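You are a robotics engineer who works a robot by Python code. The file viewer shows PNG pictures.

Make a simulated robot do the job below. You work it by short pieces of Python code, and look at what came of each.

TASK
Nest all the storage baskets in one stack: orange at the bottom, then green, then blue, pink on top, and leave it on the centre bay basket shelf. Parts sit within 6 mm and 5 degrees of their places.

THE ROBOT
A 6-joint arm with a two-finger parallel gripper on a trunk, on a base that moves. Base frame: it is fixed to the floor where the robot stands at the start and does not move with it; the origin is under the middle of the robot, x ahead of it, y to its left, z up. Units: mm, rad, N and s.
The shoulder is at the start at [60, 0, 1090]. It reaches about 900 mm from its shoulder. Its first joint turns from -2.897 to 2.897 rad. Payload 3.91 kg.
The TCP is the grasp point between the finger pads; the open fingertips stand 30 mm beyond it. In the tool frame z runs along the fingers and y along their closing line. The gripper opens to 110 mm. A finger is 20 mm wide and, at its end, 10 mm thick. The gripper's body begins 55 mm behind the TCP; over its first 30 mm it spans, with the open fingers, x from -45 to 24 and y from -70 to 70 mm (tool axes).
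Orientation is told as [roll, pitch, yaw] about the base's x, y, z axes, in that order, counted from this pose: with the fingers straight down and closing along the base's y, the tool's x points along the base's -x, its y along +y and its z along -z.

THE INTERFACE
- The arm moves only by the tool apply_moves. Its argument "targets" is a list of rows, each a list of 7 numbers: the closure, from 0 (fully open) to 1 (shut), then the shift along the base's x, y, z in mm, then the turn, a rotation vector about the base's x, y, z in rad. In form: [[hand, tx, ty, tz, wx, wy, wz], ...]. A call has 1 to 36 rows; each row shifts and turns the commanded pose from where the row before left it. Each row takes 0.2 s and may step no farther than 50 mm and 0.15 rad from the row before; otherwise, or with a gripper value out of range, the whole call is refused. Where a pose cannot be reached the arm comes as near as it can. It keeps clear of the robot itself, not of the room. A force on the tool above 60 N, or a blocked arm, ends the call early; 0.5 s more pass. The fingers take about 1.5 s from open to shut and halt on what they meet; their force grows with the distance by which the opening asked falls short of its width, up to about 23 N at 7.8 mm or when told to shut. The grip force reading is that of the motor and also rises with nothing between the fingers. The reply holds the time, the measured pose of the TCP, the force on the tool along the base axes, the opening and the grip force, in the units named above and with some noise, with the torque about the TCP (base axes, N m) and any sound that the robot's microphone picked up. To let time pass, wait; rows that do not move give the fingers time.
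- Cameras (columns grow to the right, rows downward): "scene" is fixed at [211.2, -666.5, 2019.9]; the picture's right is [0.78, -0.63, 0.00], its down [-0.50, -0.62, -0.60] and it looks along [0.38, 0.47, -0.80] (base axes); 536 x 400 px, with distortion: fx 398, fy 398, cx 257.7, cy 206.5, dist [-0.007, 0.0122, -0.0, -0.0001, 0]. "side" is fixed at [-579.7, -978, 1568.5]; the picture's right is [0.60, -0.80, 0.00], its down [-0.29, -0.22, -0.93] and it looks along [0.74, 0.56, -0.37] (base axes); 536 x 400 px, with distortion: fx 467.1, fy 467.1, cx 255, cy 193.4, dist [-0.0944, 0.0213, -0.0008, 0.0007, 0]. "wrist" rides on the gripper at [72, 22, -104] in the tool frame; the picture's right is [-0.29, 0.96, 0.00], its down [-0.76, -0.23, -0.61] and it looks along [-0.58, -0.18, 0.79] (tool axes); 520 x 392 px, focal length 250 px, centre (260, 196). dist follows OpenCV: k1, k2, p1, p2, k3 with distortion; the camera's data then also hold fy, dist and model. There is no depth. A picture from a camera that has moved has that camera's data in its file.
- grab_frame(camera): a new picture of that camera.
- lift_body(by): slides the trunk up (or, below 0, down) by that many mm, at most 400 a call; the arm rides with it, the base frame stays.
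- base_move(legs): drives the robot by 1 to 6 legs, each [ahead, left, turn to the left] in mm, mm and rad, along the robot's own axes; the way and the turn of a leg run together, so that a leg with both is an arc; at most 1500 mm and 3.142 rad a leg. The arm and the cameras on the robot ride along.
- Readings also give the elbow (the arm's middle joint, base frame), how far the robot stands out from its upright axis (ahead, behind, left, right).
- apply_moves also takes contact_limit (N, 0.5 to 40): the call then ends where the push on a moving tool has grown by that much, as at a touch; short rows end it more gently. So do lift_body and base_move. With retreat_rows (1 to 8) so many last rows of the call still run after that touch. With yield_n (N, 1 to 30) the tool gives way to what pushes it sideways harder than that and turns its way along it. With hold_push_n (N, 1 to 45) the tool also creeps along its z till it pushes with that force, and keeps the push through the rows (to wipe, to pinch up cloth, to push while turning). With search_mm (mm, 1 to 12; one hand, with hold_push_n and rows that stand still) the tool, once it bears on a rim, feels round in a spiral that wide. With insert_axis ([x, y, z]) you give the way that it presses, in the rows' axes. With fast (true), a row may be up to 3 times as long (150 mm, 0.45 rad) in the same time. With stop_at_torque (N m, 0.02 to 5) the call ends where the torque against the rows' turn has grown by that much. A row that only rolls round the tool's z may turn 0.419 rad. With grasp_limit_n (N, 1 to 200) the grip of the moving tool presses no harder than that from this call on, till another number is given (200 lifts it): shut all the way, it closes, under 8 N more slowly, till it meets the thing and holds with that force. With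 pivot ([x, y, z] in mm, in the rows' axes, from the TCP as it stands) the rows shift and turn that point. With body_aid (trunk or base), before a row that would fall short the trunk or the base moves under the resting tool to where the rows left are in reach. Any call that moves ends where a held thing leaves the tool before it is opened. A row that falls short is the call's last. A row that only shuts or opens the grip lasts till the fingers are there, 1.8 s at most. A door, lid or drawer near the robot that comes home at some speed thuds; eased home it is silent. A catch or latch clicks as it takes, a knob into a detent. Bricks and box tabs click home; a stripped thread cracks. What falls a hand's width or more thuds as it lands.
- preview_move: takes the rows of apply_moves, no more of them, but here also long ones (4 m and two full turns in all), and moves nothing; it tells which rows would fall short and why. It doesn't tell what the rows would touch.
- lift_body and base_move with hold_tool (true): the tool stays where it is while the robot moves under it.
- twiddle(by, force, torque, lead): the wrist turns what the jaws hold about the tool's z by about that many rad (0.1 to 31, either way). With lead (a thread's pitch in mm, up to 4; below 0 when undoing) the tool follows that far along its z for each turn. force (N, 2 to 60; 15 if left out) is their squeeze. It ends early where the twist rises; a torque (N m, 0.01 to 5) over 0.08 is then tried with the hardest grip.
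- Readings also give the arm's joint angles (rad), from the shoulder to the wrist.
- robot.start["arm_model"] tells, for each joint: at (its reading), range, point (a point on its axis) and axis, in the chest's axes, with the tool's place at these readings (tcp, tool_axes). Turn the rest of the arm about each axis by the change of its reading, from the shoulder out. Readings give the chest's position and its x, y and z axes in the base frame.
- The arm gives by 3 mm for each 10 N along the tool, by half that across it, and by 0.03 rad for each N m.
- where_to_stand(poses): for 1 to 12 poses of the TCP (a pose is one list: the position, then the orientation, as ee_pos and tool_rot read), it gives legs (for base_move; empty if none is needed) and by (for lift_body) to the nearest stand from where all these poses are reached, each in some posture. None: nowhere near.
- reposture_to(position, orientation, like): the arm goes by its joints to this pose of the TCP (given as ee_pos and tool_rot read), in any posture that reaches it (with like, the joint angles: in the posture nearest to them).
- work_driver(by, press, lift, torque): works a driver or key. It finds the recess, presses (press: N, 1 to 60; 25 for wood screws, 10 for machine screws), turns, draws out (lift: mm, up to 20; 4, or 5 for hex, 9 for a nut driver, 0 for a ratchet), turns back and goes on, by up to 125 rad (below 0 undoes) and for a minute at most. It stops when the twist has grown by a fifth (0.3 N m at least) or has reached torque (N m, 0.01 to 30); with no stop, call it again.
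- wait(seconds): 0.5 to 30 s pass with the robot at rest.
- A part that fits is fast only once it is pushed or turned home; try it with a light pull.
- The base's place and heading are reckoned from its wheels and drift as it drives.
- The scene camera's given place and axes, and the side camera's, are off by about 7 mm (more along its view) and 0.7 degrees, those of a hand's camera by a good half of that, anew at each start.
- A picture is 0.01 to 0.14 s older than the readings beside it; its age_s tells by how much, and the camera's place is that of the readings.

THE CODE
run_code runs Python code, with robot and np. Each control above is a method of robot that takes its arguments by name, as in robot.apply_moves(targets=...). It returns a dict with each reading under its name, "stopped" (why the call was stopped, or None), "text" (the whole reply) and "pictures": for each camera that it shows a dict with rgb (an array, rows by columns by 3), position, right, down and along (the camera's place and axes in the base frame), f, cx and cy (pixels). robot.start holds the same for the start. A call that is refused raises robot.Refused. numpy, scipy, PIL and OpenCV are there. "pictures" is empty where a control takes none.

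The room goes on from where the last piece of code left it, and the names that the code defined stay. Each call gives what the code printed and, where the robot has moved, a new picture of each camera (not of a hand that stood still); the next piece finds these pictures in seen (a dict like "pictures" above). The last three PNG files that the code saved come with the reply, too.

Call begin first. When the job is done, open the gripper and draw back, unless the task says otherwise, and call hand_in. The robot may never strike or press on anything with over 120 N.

Request:
begin()

```text
The code runs in /workdir/runs/start0.
time: 0.0
ee_pos: [218.7, -252.8, 1208.7]
tool_rot: [0.002, 0.0, -0.001]
force: [-0.3, 0.2, -0.1]
torque: [0.0, 0.01, 0.01]
width: 110.1
gripper_force: 0.0
joint angles: [1.009, -0.019, 0.0, 1.616, 0.0, 1.545, -1.009]
elbow: [40.1, 32.1, 1454.6]
trunk travel left (down, up): [-530.0, 60.0]
robot x, y, heading: [3.5, -0.4, -0.001]
stands out: [296.0, 296.0, 296.0, 322.0]
chest position: [-1.3, -0.1, 1089.5]
chest axes: [[1.0, 0.0, 0.0001], [0.0, 1.0, -0.0001], [-0.0001, 0.0001, 1.0]]
at 0 s; pictures: scene, wrist, side
```

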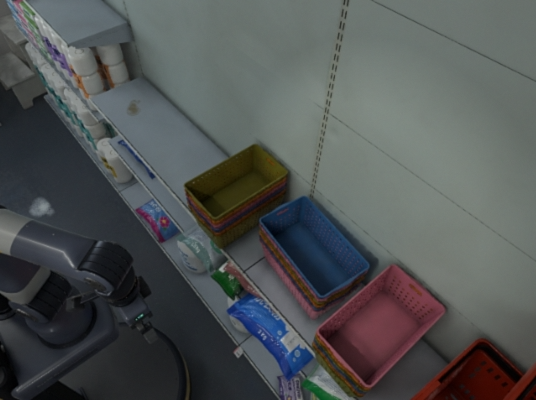

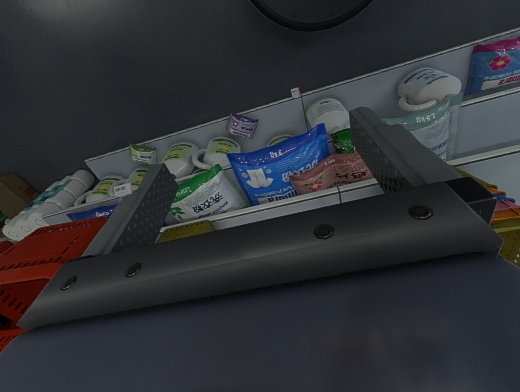

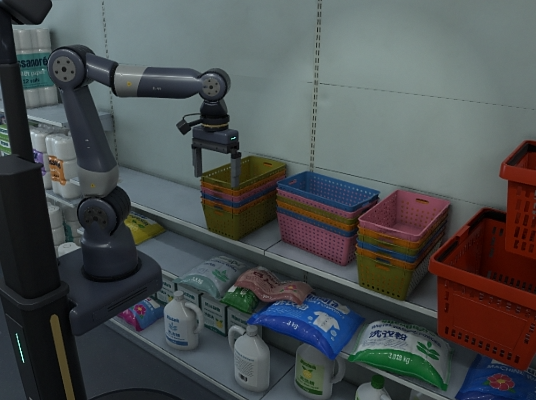

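```python
from PIL import Image
import cv2
print(robot.start.keys())
print(robot.start['arm_model'])
P=robot.start['pictures']
for k,v in P.items():
    print(k,{a:b for a,b in v.items() if a!='rgb'})
def crop(pic,box,s,name,gain=1.0):
    im=pic['rgb'] if isinstance(pic,dict) else pic
    x0,y0,x1,y1=box
    c=im[y0:y1,x0:x1].astype(np.float32)*gain
    c=cv2.resize(c,None,fx=s,fy=s,interpolation=cv2.INTER_CUBIC)
    Image.fromarray(np.clip(c,0,255).astype(np.uint8)).save(name)
crop(P['side'],(190,140,470,320),5,'a.png',1.6)
crop(P['scene'],(170,130,470,400),4,'b.png',1.6)
```

```text
dict_keys(['stopped', 'text', 'time', 'ee_pos', 'tool_rot', 'force', 'torque', 'width', 'gripper_force', 'joint angles', 'elbow', 'trunk travel left (down, up)', 'robot x, y, heading', 'stands out', 'chest position', 'chest axes', 'pictures', 'arm_model'])
{'at': [1.0088, -0.01937, 0.0, 1.6167, -0.00017, 1.54409, -1.0088], 'range': [[-2.86234, 2.86234], [-1.46608, 2.05949], [0.0, 0.0], [0.03491, 2.6529], [-2.86234, 2.86234], [-2.00713, 2.00713], [-3.00197, 3.00197]], 'point': [[60.1, -0.1, -165.5], [60.1, -0.1, 0.2], [59.0, 1.6, 109.3], [40.4, 31.2, 363.5], [97.2, -59.1, 330.7], [218.9, -252.4, 324.5], [218.9, -252.4, 254.5]], 'axis': [[-0.0001, 0.0001, -1.0], [0.8462, 0.5329, 0.0], [0.0, 0.0, 0.0], [0.8462, 0.5329, 0.0], [0.5327, -0.8459, -0.0267], [0.8462, 0.5329, -0.0001], [-0.0001, 0.0001, -1.0]], 'slides': [False, False, False, False, False, False, False], 'tcp': [218.9, -252.4, 119.5], 'tool_axes': [[-1.0, 0.0, 0.0001], [0.0, 1.0, 0.0001], [-0.0001, 0.0001, -1.0]]}
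scene {'position': array([ 211.2, -666.5, 2019.9]), 'right': array([ 0.7792, -0.6268,  0.    ]), 'down': array([-0.5013, -0.6232, -0.6003]), 'along': array([ 0.3763,  0.4678, -0.7997]), 'f': 398.0, 'cx': 257.7, 'cy': 206.5, 'fy': 398.0, 'dist': array([-0.007 ,  0.0122, -0.    , -0.0001,  0.    ]), 'model': 'radial', 'age_s': 0.094}
wrist {'position': array([ 146.9, -230.3, 1314.1]), 'right': array([2.914e-01, 9.566e-01, 1.000e-04]), 'down': array([ 0.7601, -0.2316,  0.607 ]), 'along': array([ 0.5807, -0.1768, -0.7947]), 'f': 249.6, 'cx': 260.0, 'cy': 196.0, 'age_s': 0.047}
side {'position': array([-579.7, -978. , 1568.5]), 'right': array([ 0.6011, -0.7992,  0.    ]), 'down': array([-0.2925, -0.22  , -0.9306]), 'along': array([ 0.7438,  0.5594, -0.366 ]), 'f': 467.1, 'cx': 255.0, 'cy': 193.4, 'fy': 467.1, 'dist': array([-0.0944,  0.0213, -0.0008,  0.0007,  0.    ]), 'model': 'radial', 'age_s': 0.09}
at 0 s; pictures: a.png, b.png
```

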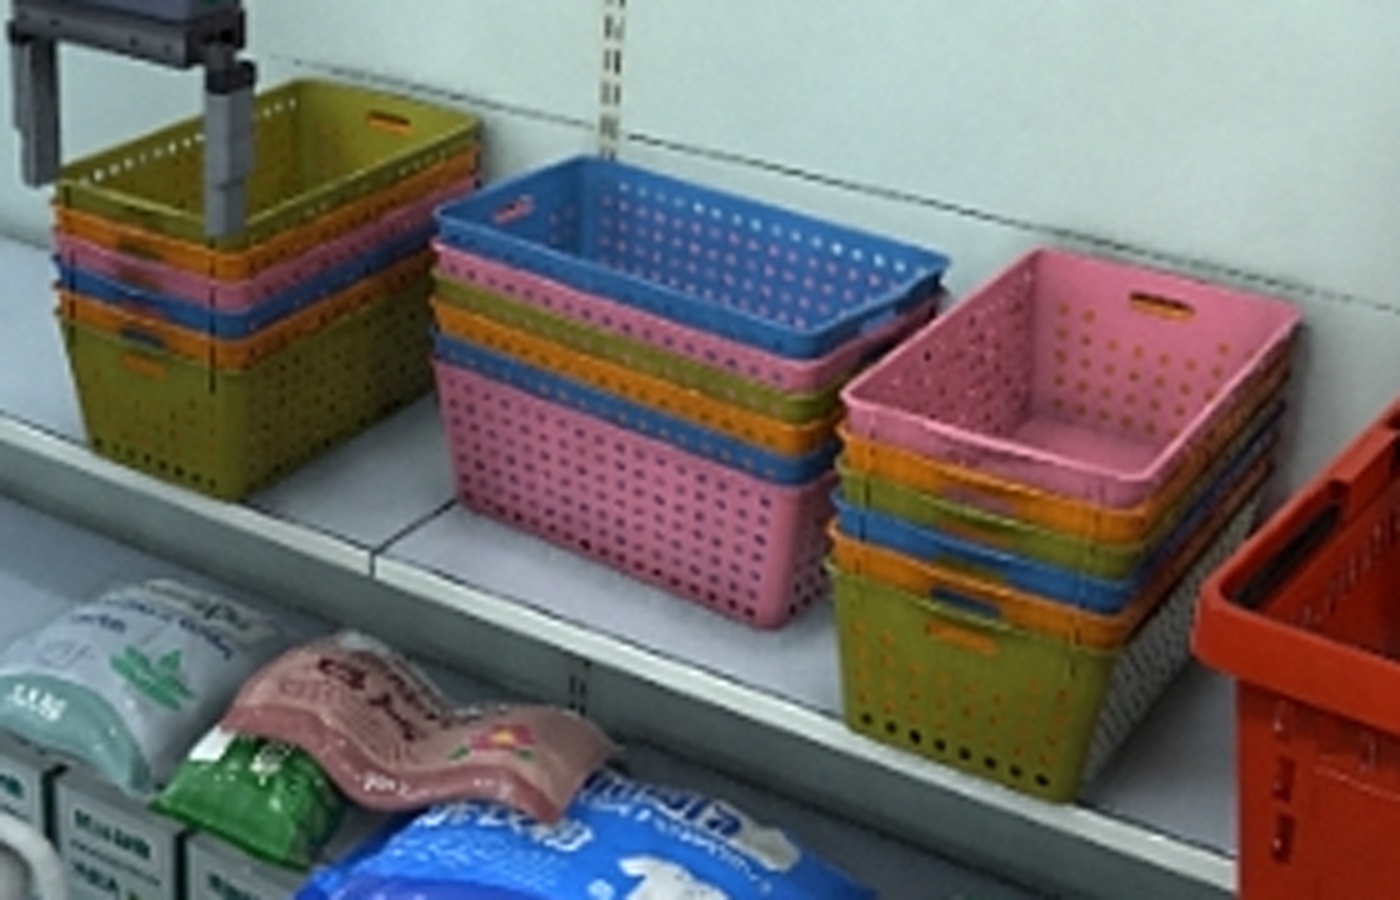

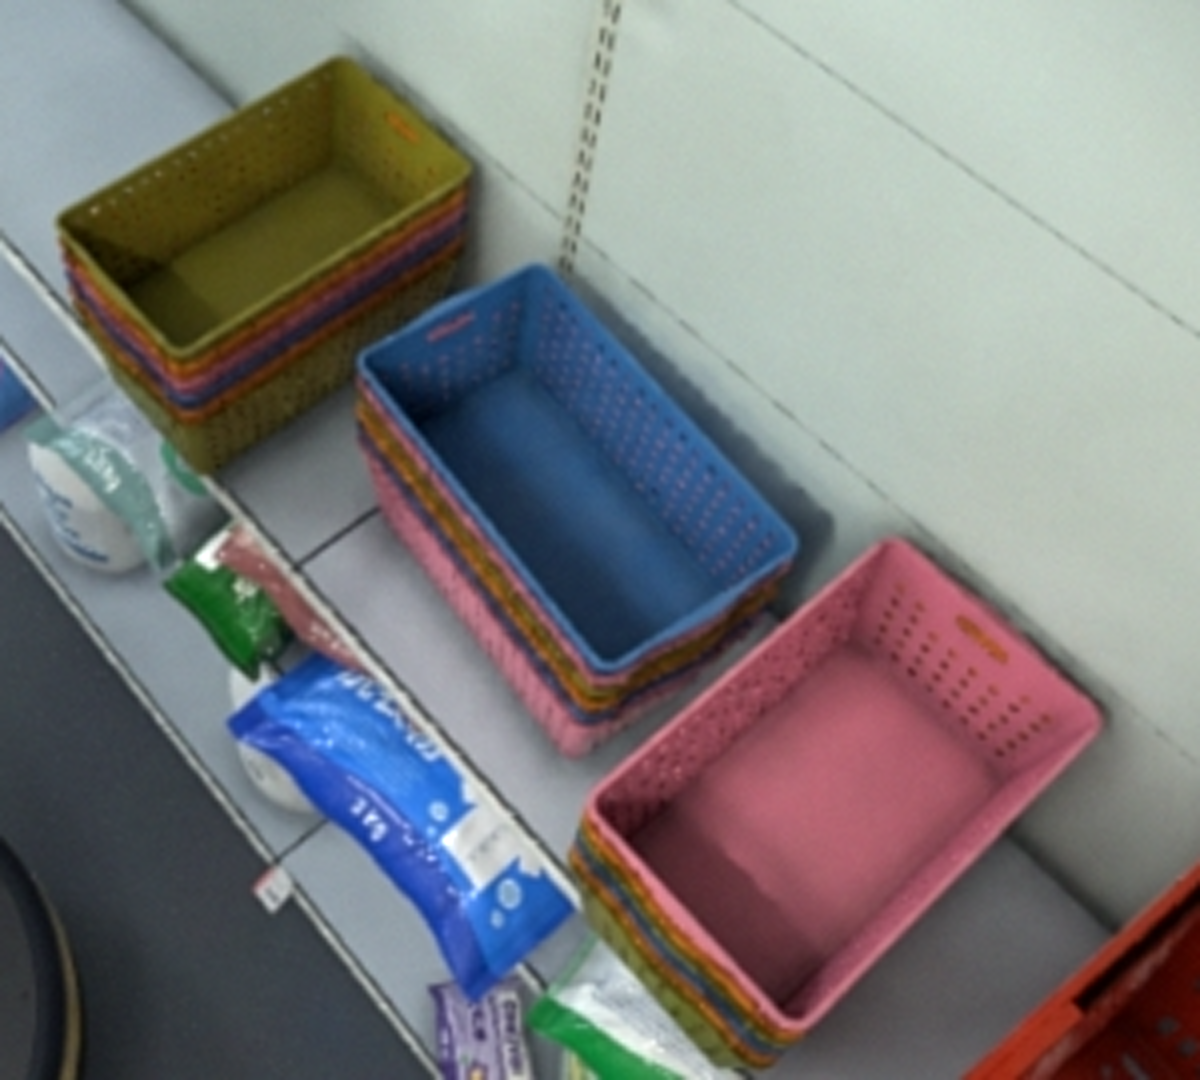

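```python
np.set_printoptions(precision=1,suppress=True,linewidth=160)
def camR(c):
    R=np.array([c['right'],c['down'],c['along']],float)
    u,s,vt=np.linalg.svd(R); return u@vt
def camK(c):
    return np.array([[c['f'],0,c['cx']],[0,c.get('fy',c['f']),c['cy']],[0,0,1.]])
def ray(c,uv):
    d=c.get('dist',None)
    p=cv2.undistortPoints(np.array(uv,float).reshape(-1,1,2),camK(c),None if d is None else np.array(d,float)).reshape(2)
    v=camR(c).T@np.array([p[0],p[1],1.]); return np.array(c['position'],float),v/np.linalg.norm(v)
def proj(c,X):
    X=np.atleast_2d(np.array(X,float)); R=camR(c)
    Y=(X-c['position'])@R.T
    d=c.get('dist',None)
    uv,_=cv2.projectPoints(Y.reshape(-1,1,3),np.zeros(3),np.zeros(3),camK(c),None if d is None else np.array(d,float))
    return uv.reshape(-1,2)
def tri(obs):
    A=np.zeros((3,3));b=np.zeros(3);rs=[]
    for c,uv in obs:
        o,v=ray(c,uv);M=np.eye(3)-np.outer(v,v);A+=M;b+=M@o;rs.append((o,M))
    X=np.linalg.solve(A,b)
    return X,[round(float(np.linalg.norm(M@(X-o))),1) for o,M in rs]
def onz(c,uv,z):
    o,v=ray(c,uv);return o+v*(z-o[2])/v[2]
def onx(c,uv,x):
    o,v=ray(c,uv);return o+v*(x-o[0])/v[0]
sd=lambda x,y:(190+(x+.5)/5-.5,140+(y+.5)/5-.5)
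sc=lambda x,y:(170+(x+.5)/4-.5,130+(y+.5)/4-.5)
S,D=P['scene'],P['side']
pts={'A_fl':((58,218),(55,182)),'A_bl':((340,55),(302,80)),'A_br':((473,168),(483,115)),'A_fr':((180,357),(232,238)),
'B_fl':((357,358),(433,212)),'B_bl':((538,263),(585,157)),'B_br':((798,548),(950,260)),'B_fr':((607,670),(805,337)),
'C_fl':((585,805),(842,397)),'C_bl':((892,537),(1037,250)),'C_br':((1103,718),(1303,308)),'C_fr':((793,1030),(1140,482)),
'seam_front':((295,568),(374,552)),'B_fr_bot':((575,757),(770,630)),'A_fr_bot':((205,475),(232,503))}
for k,(a,b) in pts.items():
    print(k,*tri([(S,sc(*a)),(D,sd(*b))]))
crop(P['side'],(0,0,536,400),2.5,'a.png',1.6)
crop(P['scene'],(0,0,536,400),2.5,'b.png',1.6)
crop(P['wrist'],(0,0,520,392),2.5,'c.png',1.6)
```

```text
A_fl [ 554.3  129.  1021.5] [10.0, 10.0]
A_bl [ 849.3  132.1 1024. ] [8.6, 8.6]
A_br [ 850.6  -42.7 1026.6] [7.4, 7.4]
A_fr [ 552.8  -39.1 1015.3] [6.2, 6.2]
B_fl [ 654.7 -131.2 1024.3] [7.3, 7.3]
B_bl [ 828.1 -147.3 1019.8] [7.3, 7.3]
B_br [ 797.  -447.9 1017.2] [4.6, 4.6]
B_fr [ 627.3 -427.8 1015.3] [3.4, 3.4]
C_fl [ 550.5 -487.1 1020. ] [4.4, 4.4]
C_bl [ 858.3 -483.8 1013.6] [5.2, 5.2]
C_br [ 860.9 -659.5 1013.6] [4.8, 4.8]
C_fr [ 553.7 -659.7 1015.8] [3.7, 3.7]
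seam_front [ 574.6 -144.1  800.7] [5.1, 5.1]
B_fr_bot [ 645.7 -412.5  798. ] [3.3, 3.3]
A_fr_bot [567.5 -23.7 804.5] [5.5, 5.5]
at 0 s; pictures: a.png, b.png, c.png
```

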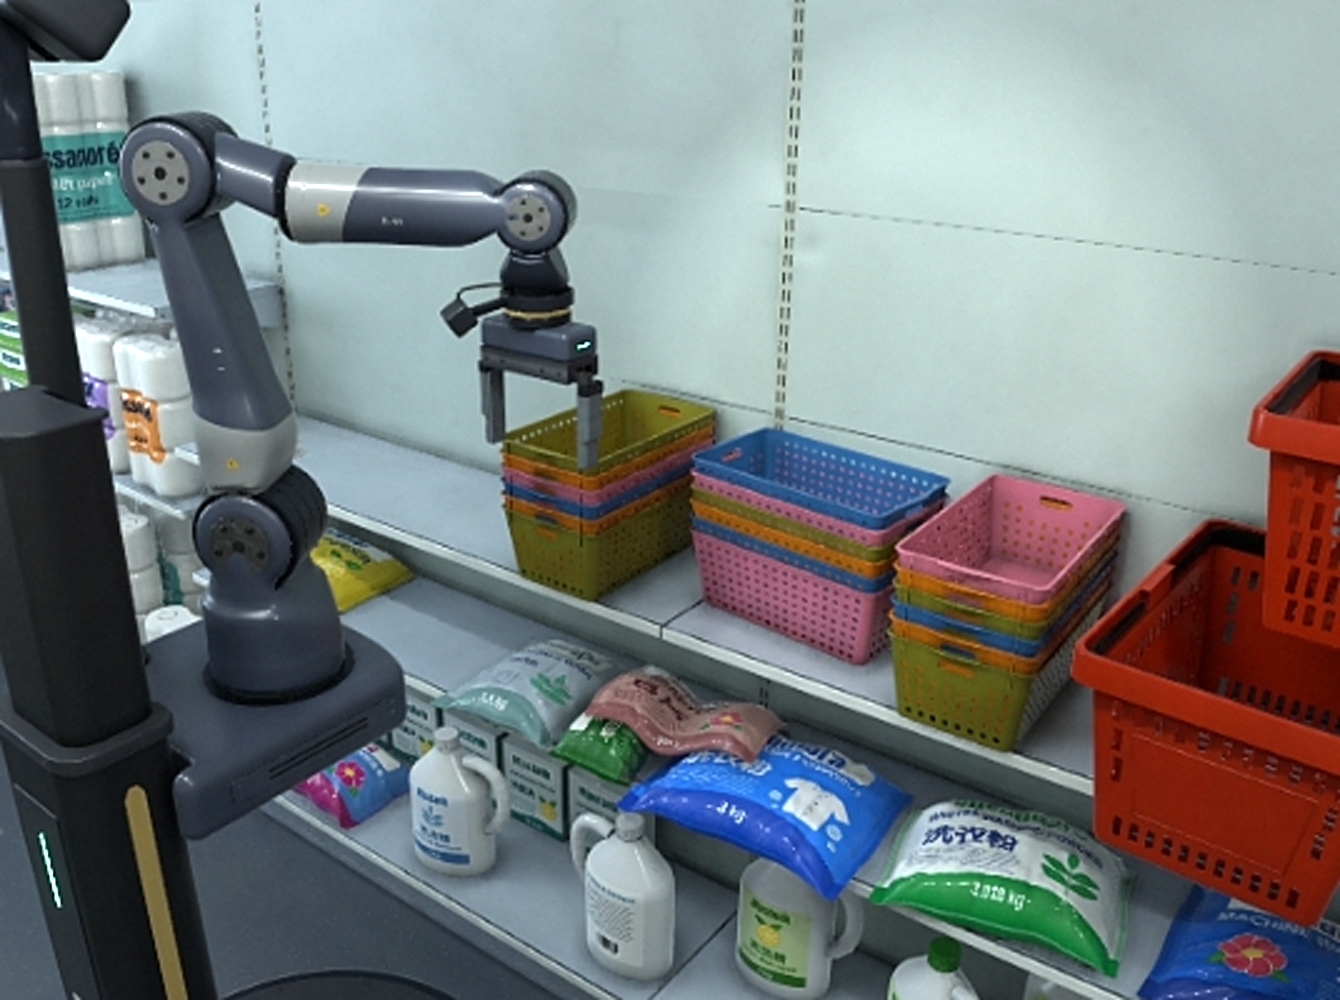

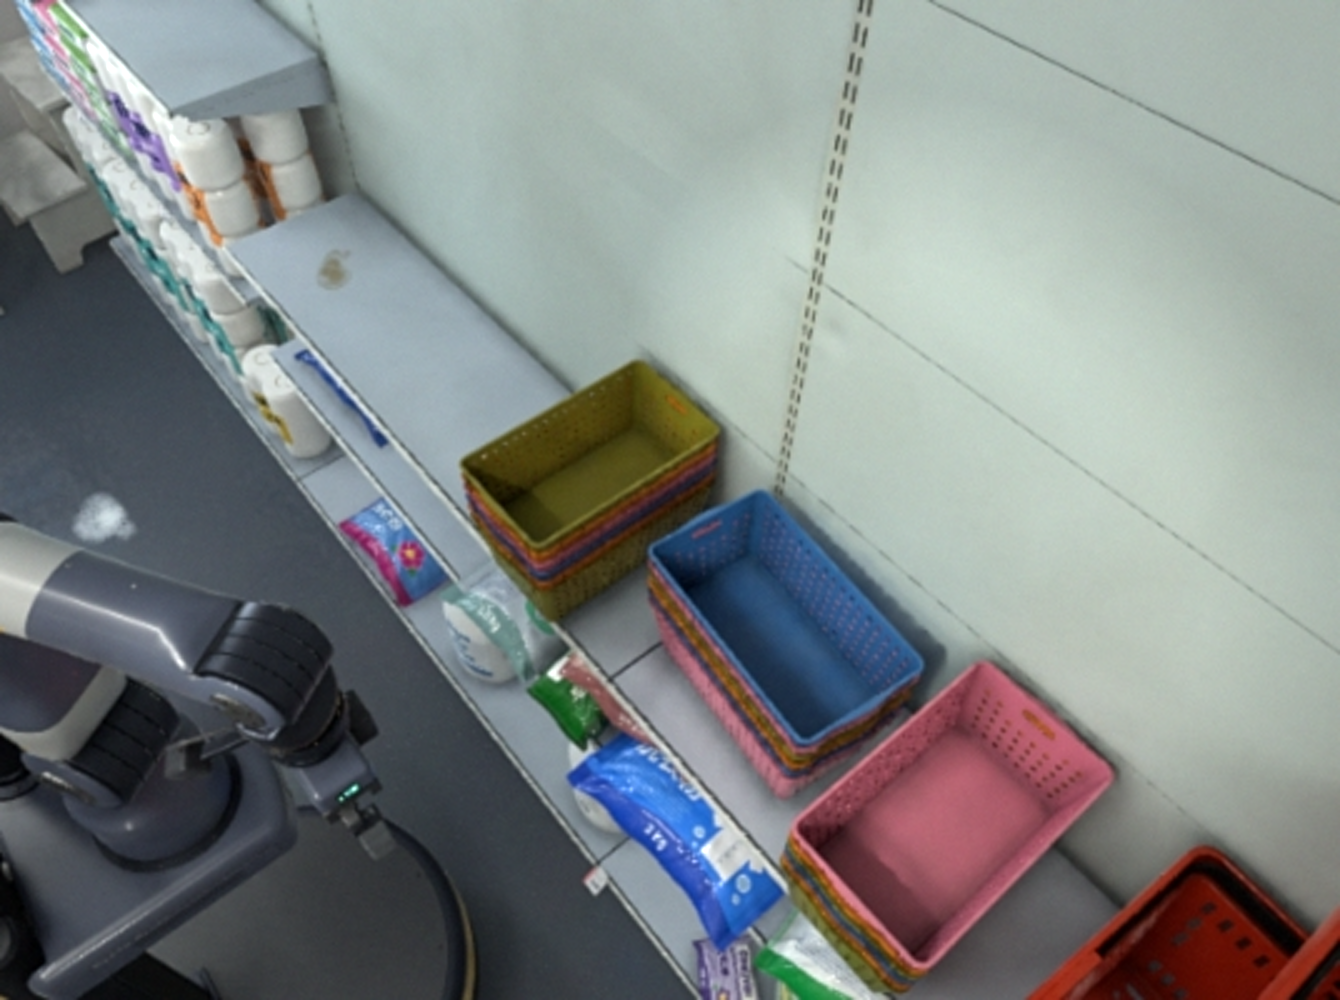

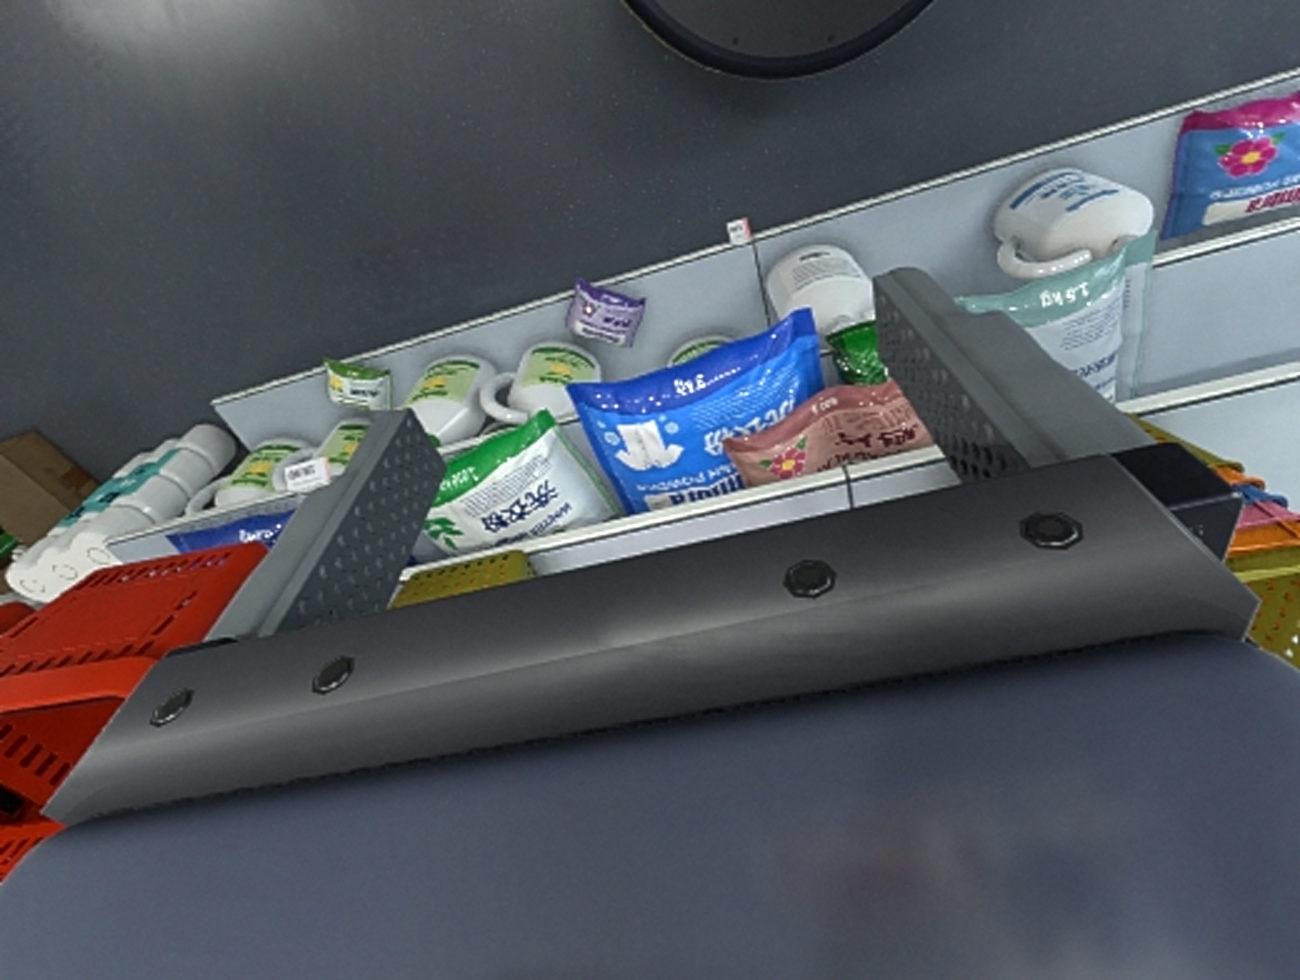

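```python
import time
W=P['wrist']
q=lambda x,y:((x+.5)/2.5-.5,(y+.5)/2.5-.5)
print('tag',*tri([(S,q(596,881)),(W,q(738,232))]))
print('seam low',*tri([(S,q(598,864)),(W,q(752,236))]))
print('seam top',*tri([(S,q(610,677)),(W,q(847,466)),(D,q(662,627))]))
print('blue bag corner',*tri([(S,q(570,776)),(W,q(808,310)),(D,q(620,808))]))
print('blue bag corner2',*tri([(S,q(720,945)),(W,q(570,386)),(D,q(830,897))]))
print('teal bag corner',*tri([(S,q(445,592)),(W,q(1157,232)),(D,q(437,702))]))
for uv in [(226,242),(356,193),(570,393),(460,505)]:
    print('shelf',onz(S,q(*uv),800))
print('red',*tri([(S,q(1205,848)),(D,q(1215,520))]))
print('red front', onz(D,q(1078,645),1030))
print('tp shelf',onx(S,q(170,113),560),onx(S,q(320,55),875),onx(S,q(65,0),560))
print('upright',onx(S,q(345,130),875),onx(S,q(822,260),875))
```

```text
tag [ 493.5 -169.1  138.7] [3.0, 3.0]
seam low [ 515.8 -143.4  120.6] [6.0, 6.0]
seam top [ 573.6 -141.7  791.5] [9.3, 13.4, 9.1]
blue bag corner [ 503.  -122.7  526.8] [6.6, 3.8, 6.5]
blue bag corner2 [ 516.9 -458.   527.8] [6.8, 5.7, 4.0]
teal bag corner [529.1 285.  536.9] [6.8, 9.0, 11.6]
shelf [ 570.3 1074.4  800. ]
shelf [ 843.6 1056.1  800. ]
shelf [850.7 330.9 800. ]
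shelf [576.7 244.5 800. ]
red [ 863.9 -765.2 1016.9] [5.8, 5.8]
red front [ 432.4 -735.7 1030. ]
tp shelf [ 560.  1046.8 1086.7] [ 875.  1135.2 1044.9] [ 560.  1542.1 1088.2]
upright [ 875.  1109.   902.6] [ 875.  -133.8 1356. ]
at 0 s; pictures: none, as the robot has not moved
```

```python
from scipy.spatial.transform import Rotation as Rot
R0=np.diag([-1.,1,-1])
def Rtool(rpy): return Rot.from_euler('xyz',rpy).as_matrix()@R0
ST={'r':robot.start,'hand':0.0}
def upd(r):
    ST['r']=r; return r
def pos(): return np.array(ST['r']['ee_pos'],float)
def rpy(): return np.array(ST['r']['tool_rot'],float)
def brief(r=None,tag=''):
    r=r or ST['r']
    print(tag,'t',r['time'],'p',np.round(r['ee_pos'],1).tolist(),'rot',r['tool_rot'],'F',r['force'],'T',r['torque'],'w',r['width'],'gf',r['gripper_force'],'stop',r['stopped'])
def rows_to(p,o=None,hand=None,step=40,astep=0.12,p0=None,o0=None,ease=True):
    p0=pos() if p0 is None else np.array(p0,float); o0=rpy() if o0 is None else np.array(o0,float)
    o=o0 if o is None else np.array(o,float); hand=ST['hand'] if hand is None else hand
    d=np.array(p,float)-p0
    w=(Rot.from_euler('xyz',o)*Rot.from_euler('xyz',o0).inv()).as_rotvec()
    n=max(1,int(np.ceil(max(np.linalg.norm(d)/step,np.linalg.norm(w)/astep))))
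    wt=np.ones(n)
    if ease and n>=2: wt=np.r_[0.33,0.67,np.ones(n-1),0.67,0.33]
    wt=wt/wt.sum()
    return [[hand,*(d*k),*(w*k)] for k in wt]
def run(rows,**kw):
    for i in range(0,len(rows),36):
        r=upd(robot.apply_moves(targets=[[float(x) for x in row] for row in rows[i:i+36]],**kw))
        ST['hand']=rows[min(i+35,len(rows)-1)][0]
        if r['stopped']: print('STOPPED',r['stopped']); break
    return r
def goto(p,o=None,hand=None,step=40,astep=0.12,**kw):
    rows=rows_to(p,o,hand,step,astep)
    return run(rows,**kw)
def grab(cam='wrist'):
    r=robot.grab_frame(camera=cam); return r['pictures'][cam]
r=upd(robot.lift_body(by=55)); brief()
r=upd(robot.base_move(legs=[[130,0,0]])); print(r['text'])
print(robot.preview_move(targets=[[0,*(np.array([600,60,1330])-pos()),0,0,0]])['text'])
```

```text
t 1.3 p [218.7, -252.0, 1264.0] rot [0.002, 0.0, -0.001] F [-0.3, 1.5, 0.6] T [0.02, -0.01, 0.0] w 110.1 gf 0.0 stop None
time: 2.9
ee_pos: [354.1, -252.7, 1264.3]
tool_rot: [0.002, 0.0, -0.002]
force: [0.0, 0.3, 0.3]
torque: [0.01, 0.0, 0.0]
width: 110.1
gripper_force: 0.0
joint angles: [1.009, -0.019, 0.0, 1.614, 0.0, 1.546, -1.009]
elbow: [173.9, 31.6, 1508.3]
trunk travel left (down, up): [-584.0, 6.0]
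robot x, y, heading: [133.8, 1.3, 0.001]
stands out: [296.0, 296.0, 296.0, 322.0]
chest position: [134.9, 0.2, 1145.1]
chest axes: [[1.0, -0.0018, 0.0], [0.0018, 1.0, -0.0001], [0.0, 0.0001, 1.0]]
every row is in reach
at 3 s; pictures: scene, wrist, side
```

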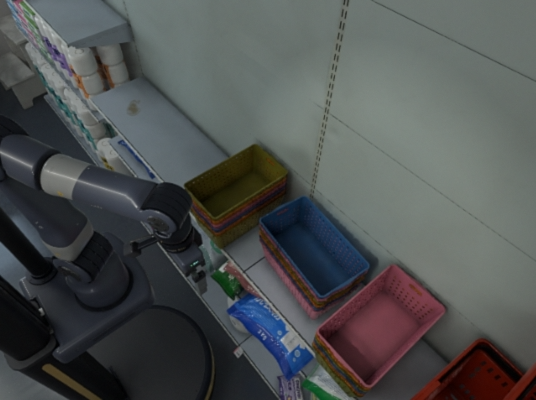

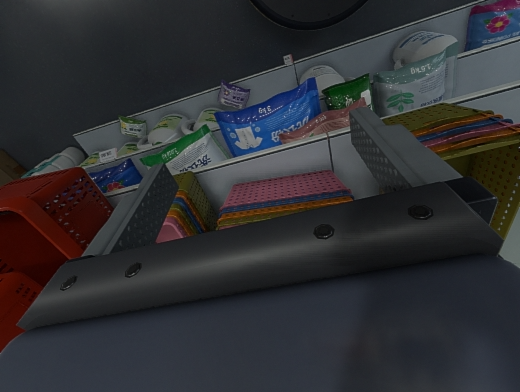

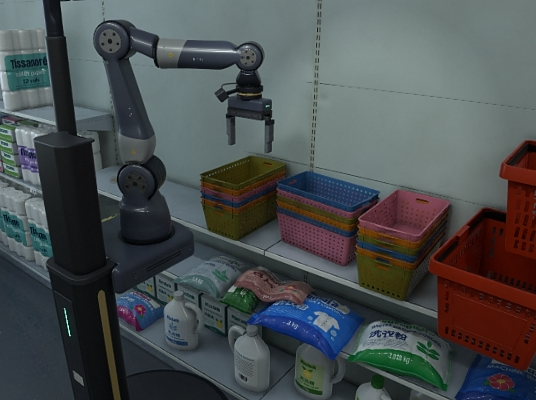

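```python
V=[]
def look(p,o,name=None,hand=None):
    goto(p,o,hand); upd(robot.wait(seconds=0.5)); c=grab(); c['tcp']=pos(); c['rpy']=rpy(); V.append(c); brief()
    if name: crop(c,(0,0,520,300),2.6,name,1.7)
    return c
look([600,60,1330],[0,0,0],'a.png')
look([600,45,1130],[0,0,0],'b.png')
look([720,45,1130],[0,0,0],'c.png')
```

```text
t 7.3 p [597.7, 59.6, 1328.2] rot [0.002, 0.0, -0.002] F [-0.5, -0.5, -0.5] T [-0.03, 0.01, 0.02] w 110.1 gf 0.1 stop None
 t 9.9 p [601.2, 47.0, 1130.8] rot [0.002, 0.0, -0.002] F [0.1, 0.1, -0.1] T [0.02, -0.01, 0.0] w 110.1 gf 0.1 stop None
 t 12.6 p [721.3, 44.1, 1132.3] rot [-0.007, -0.002, 0.007] F [0.1, 0.4, -0.8] T [-0.01, 0.01, 0.0] w 110.1 gf 0.0 stop None
at 13 s; pictures: scene, wrist, side, a.png, b.png, c.png
```

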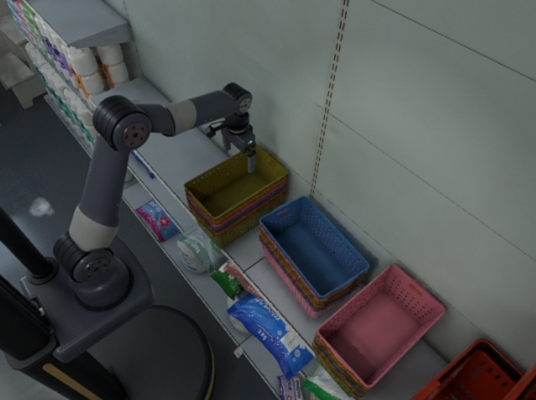

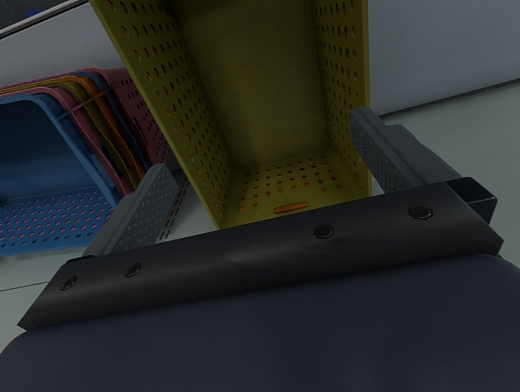

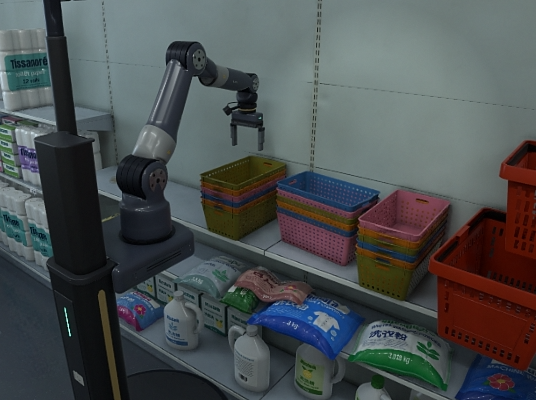

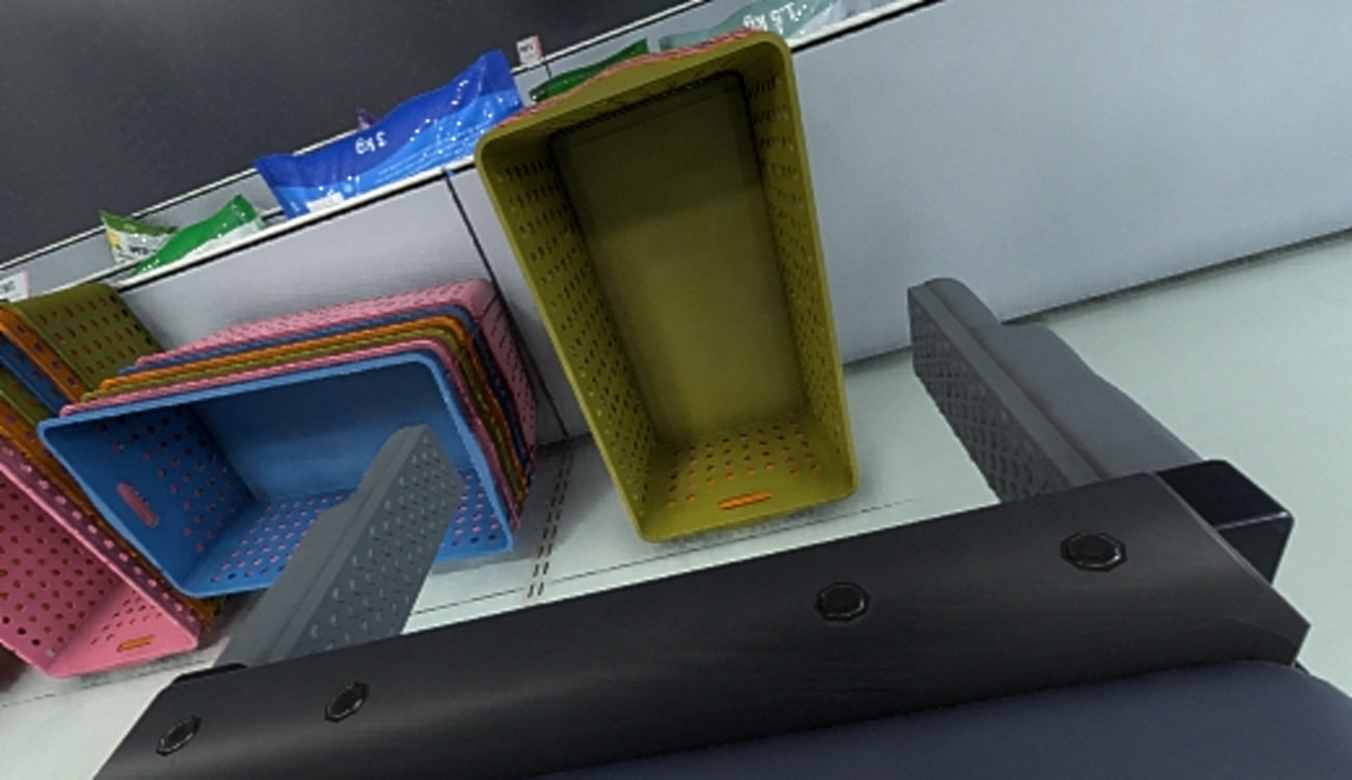

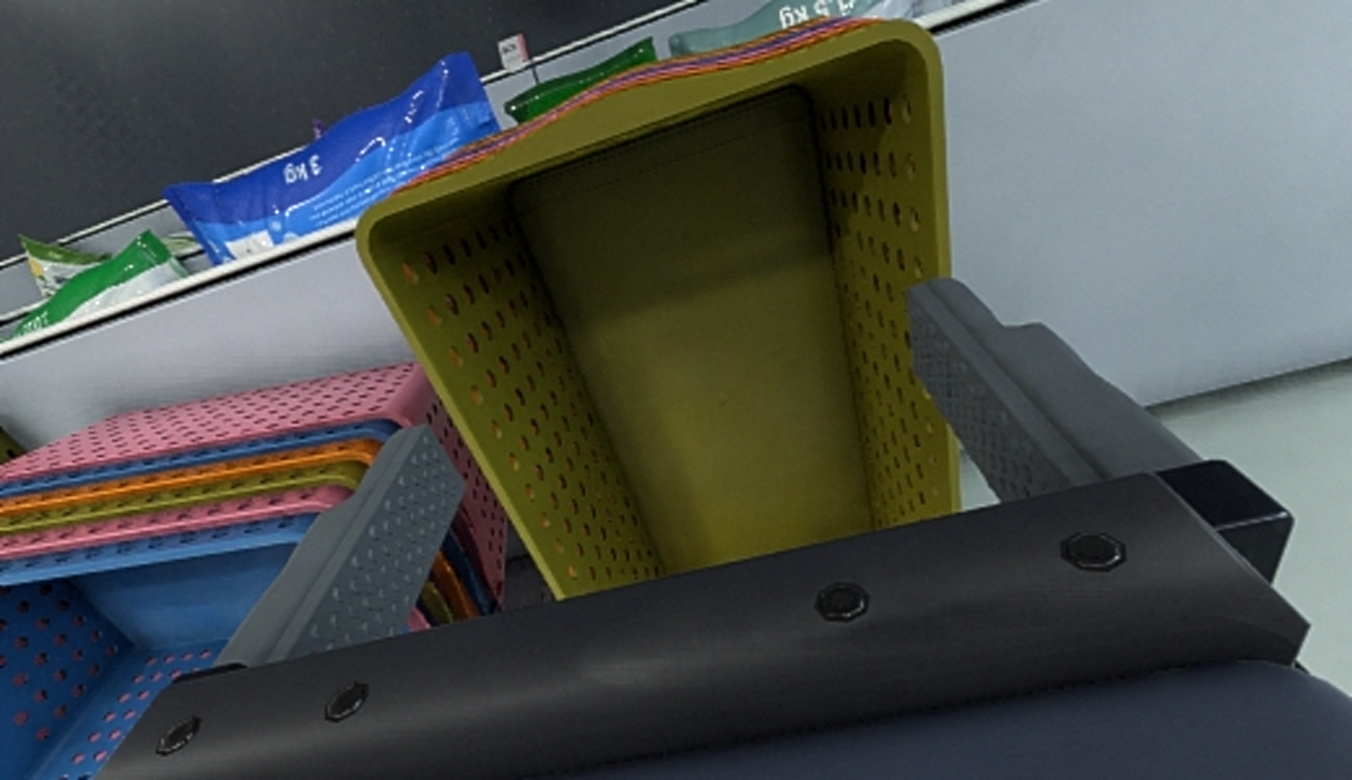

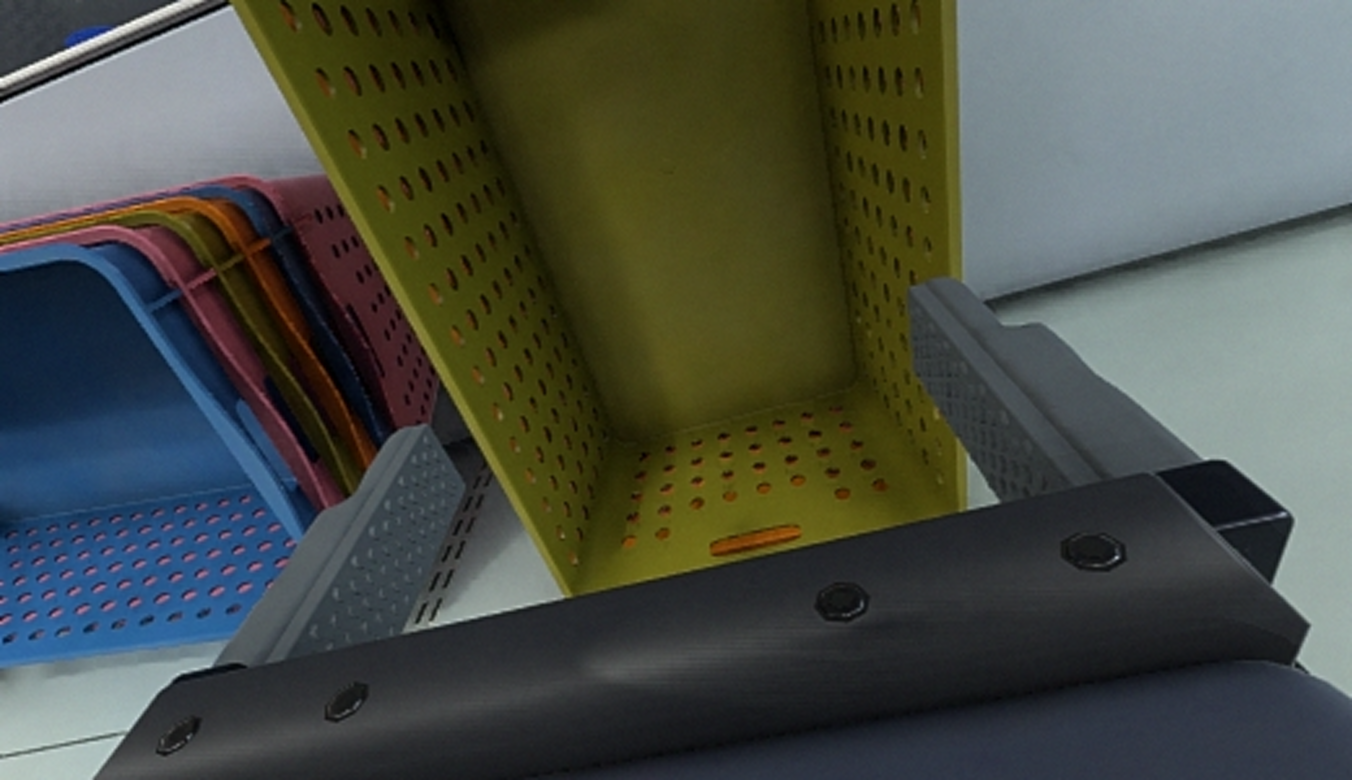

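```python
look([640,20,1250],[0,0,0])
look([700,-20,1250],[0,0,np.pi/2],'a.png')
look([700,0,1300],[0,0,np.pi/4])
look([680,60,1300],[0,0,-np.pi/4])
look([700,70,1250],[0,0,-np.pi/2],'b.png')
look([620,40,1250],[0,0.3,0],'c.png')
look([640,40,1250],[0.25,0,0])
look([640,0,1250],[-0.25,0,0])
for c in V:
    R=Rtool(c['rpy']); print(np.round(R.T@(c['position']-c['tcp']),2).tolist(), np.round(R.T@c['along'],4).tolist())
```

```text
t 15.1 p [640.3, 20.5, 1249.4] rot [-0.003, 0.003, -0.001] F [-0.1, 0.1, 0.7] T [0.01, -0.01, -0.02] w 110.1 gf 0.0 stop None
 t 19.2 p [699.3, -21.1, 1249.4] rot [0.01, 0.002, 1.567] F [0.7, -0.2, -0.3] T [-0.01, 0.0, 0.0] w 110.1 gf 0.0 stop None
 t 22.0 p [700.5, 1.1, 1298.5] rot [-0.003, -0.002, 0.787] F [0.4, -0.9, 0.2] T [0.01, 0.01, -0.01] w 110.1 gf 0.0 stop None
 t 26.2 p [679.9, 57.3, 1301.9] rot [-0.007, -0.004, -0.785] F [-0.8, 0.6, -0.4] T [-0.01, -0.01, -0.01] w 110.1 gf 0.1 stop None
 t 29.0 p [699.7, 71.9, 1250.4] rot [-0.001, 0.004, -1.575] F [-0.2, 0.0, 0.4] T [0.0, 0.0, 0.02] w 110.1 gf 0.0 stop None
 t 33.4 p [619.0, 38.1, 1250.4] rot [0.004, 0.302, -0.002] F [-0.2, 0.9, 0.1] T [0.02, -0.04, 0.02] w 110.1 gf 0.1 stop None
 t 35.6 p [640.7, 41.7, 1249.6] rot [0.247, -0.004, 0.004] F [0.1, -0.1, 0.6] T [-0.01, -0.03, 0.05] w 110.1 gf 0.1 stop None
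 t 38.1 p [638.9, -0.5, 1249.3] rot [-0.245, -0.004, -0.003] F [0.4, 0.3, -0.2] T [0.03, 0.0, 0.01] w 110.1 gf 0.1 stop None
[73.45, 24.26, -103.35] [-0.582, -0.1761, 0.7939]
[72.65, 23.16, -104.65] [-0.5815, -0.1786, 0.7937]
[72.94, 21.59, -103.9] [-0.5815, -0.1754, 0.7944]
[74.54, 21.41, -105.44] [-0.5815, -0.176, 0.7944]
[72.19, 22.17, -103.94] [-0.5823, -0.1767, 0.7935]
[72.51, 22.5, -105.91] [-0.5822, -0.1762, 0.7938]
[74.24, 22.77, -104.86] [-0.5817, -0.1761, 0.7941]
[74.2, 20.99, -103.33] [-0.5812, -0.1756, 0.7946]
[74.27, 24.44, -104.65] [-0.5816, -0.1752, 0.7943]
[73.59, 22.66, -102.98] [-0.5834, -0.1757, 0.7931]
[72.35, 21.91, -106.07] [-0.5814, -0.1748, 0.7947]
at 38 s; pictures: scene, wrist, side, a.png, b.png, c.png
```

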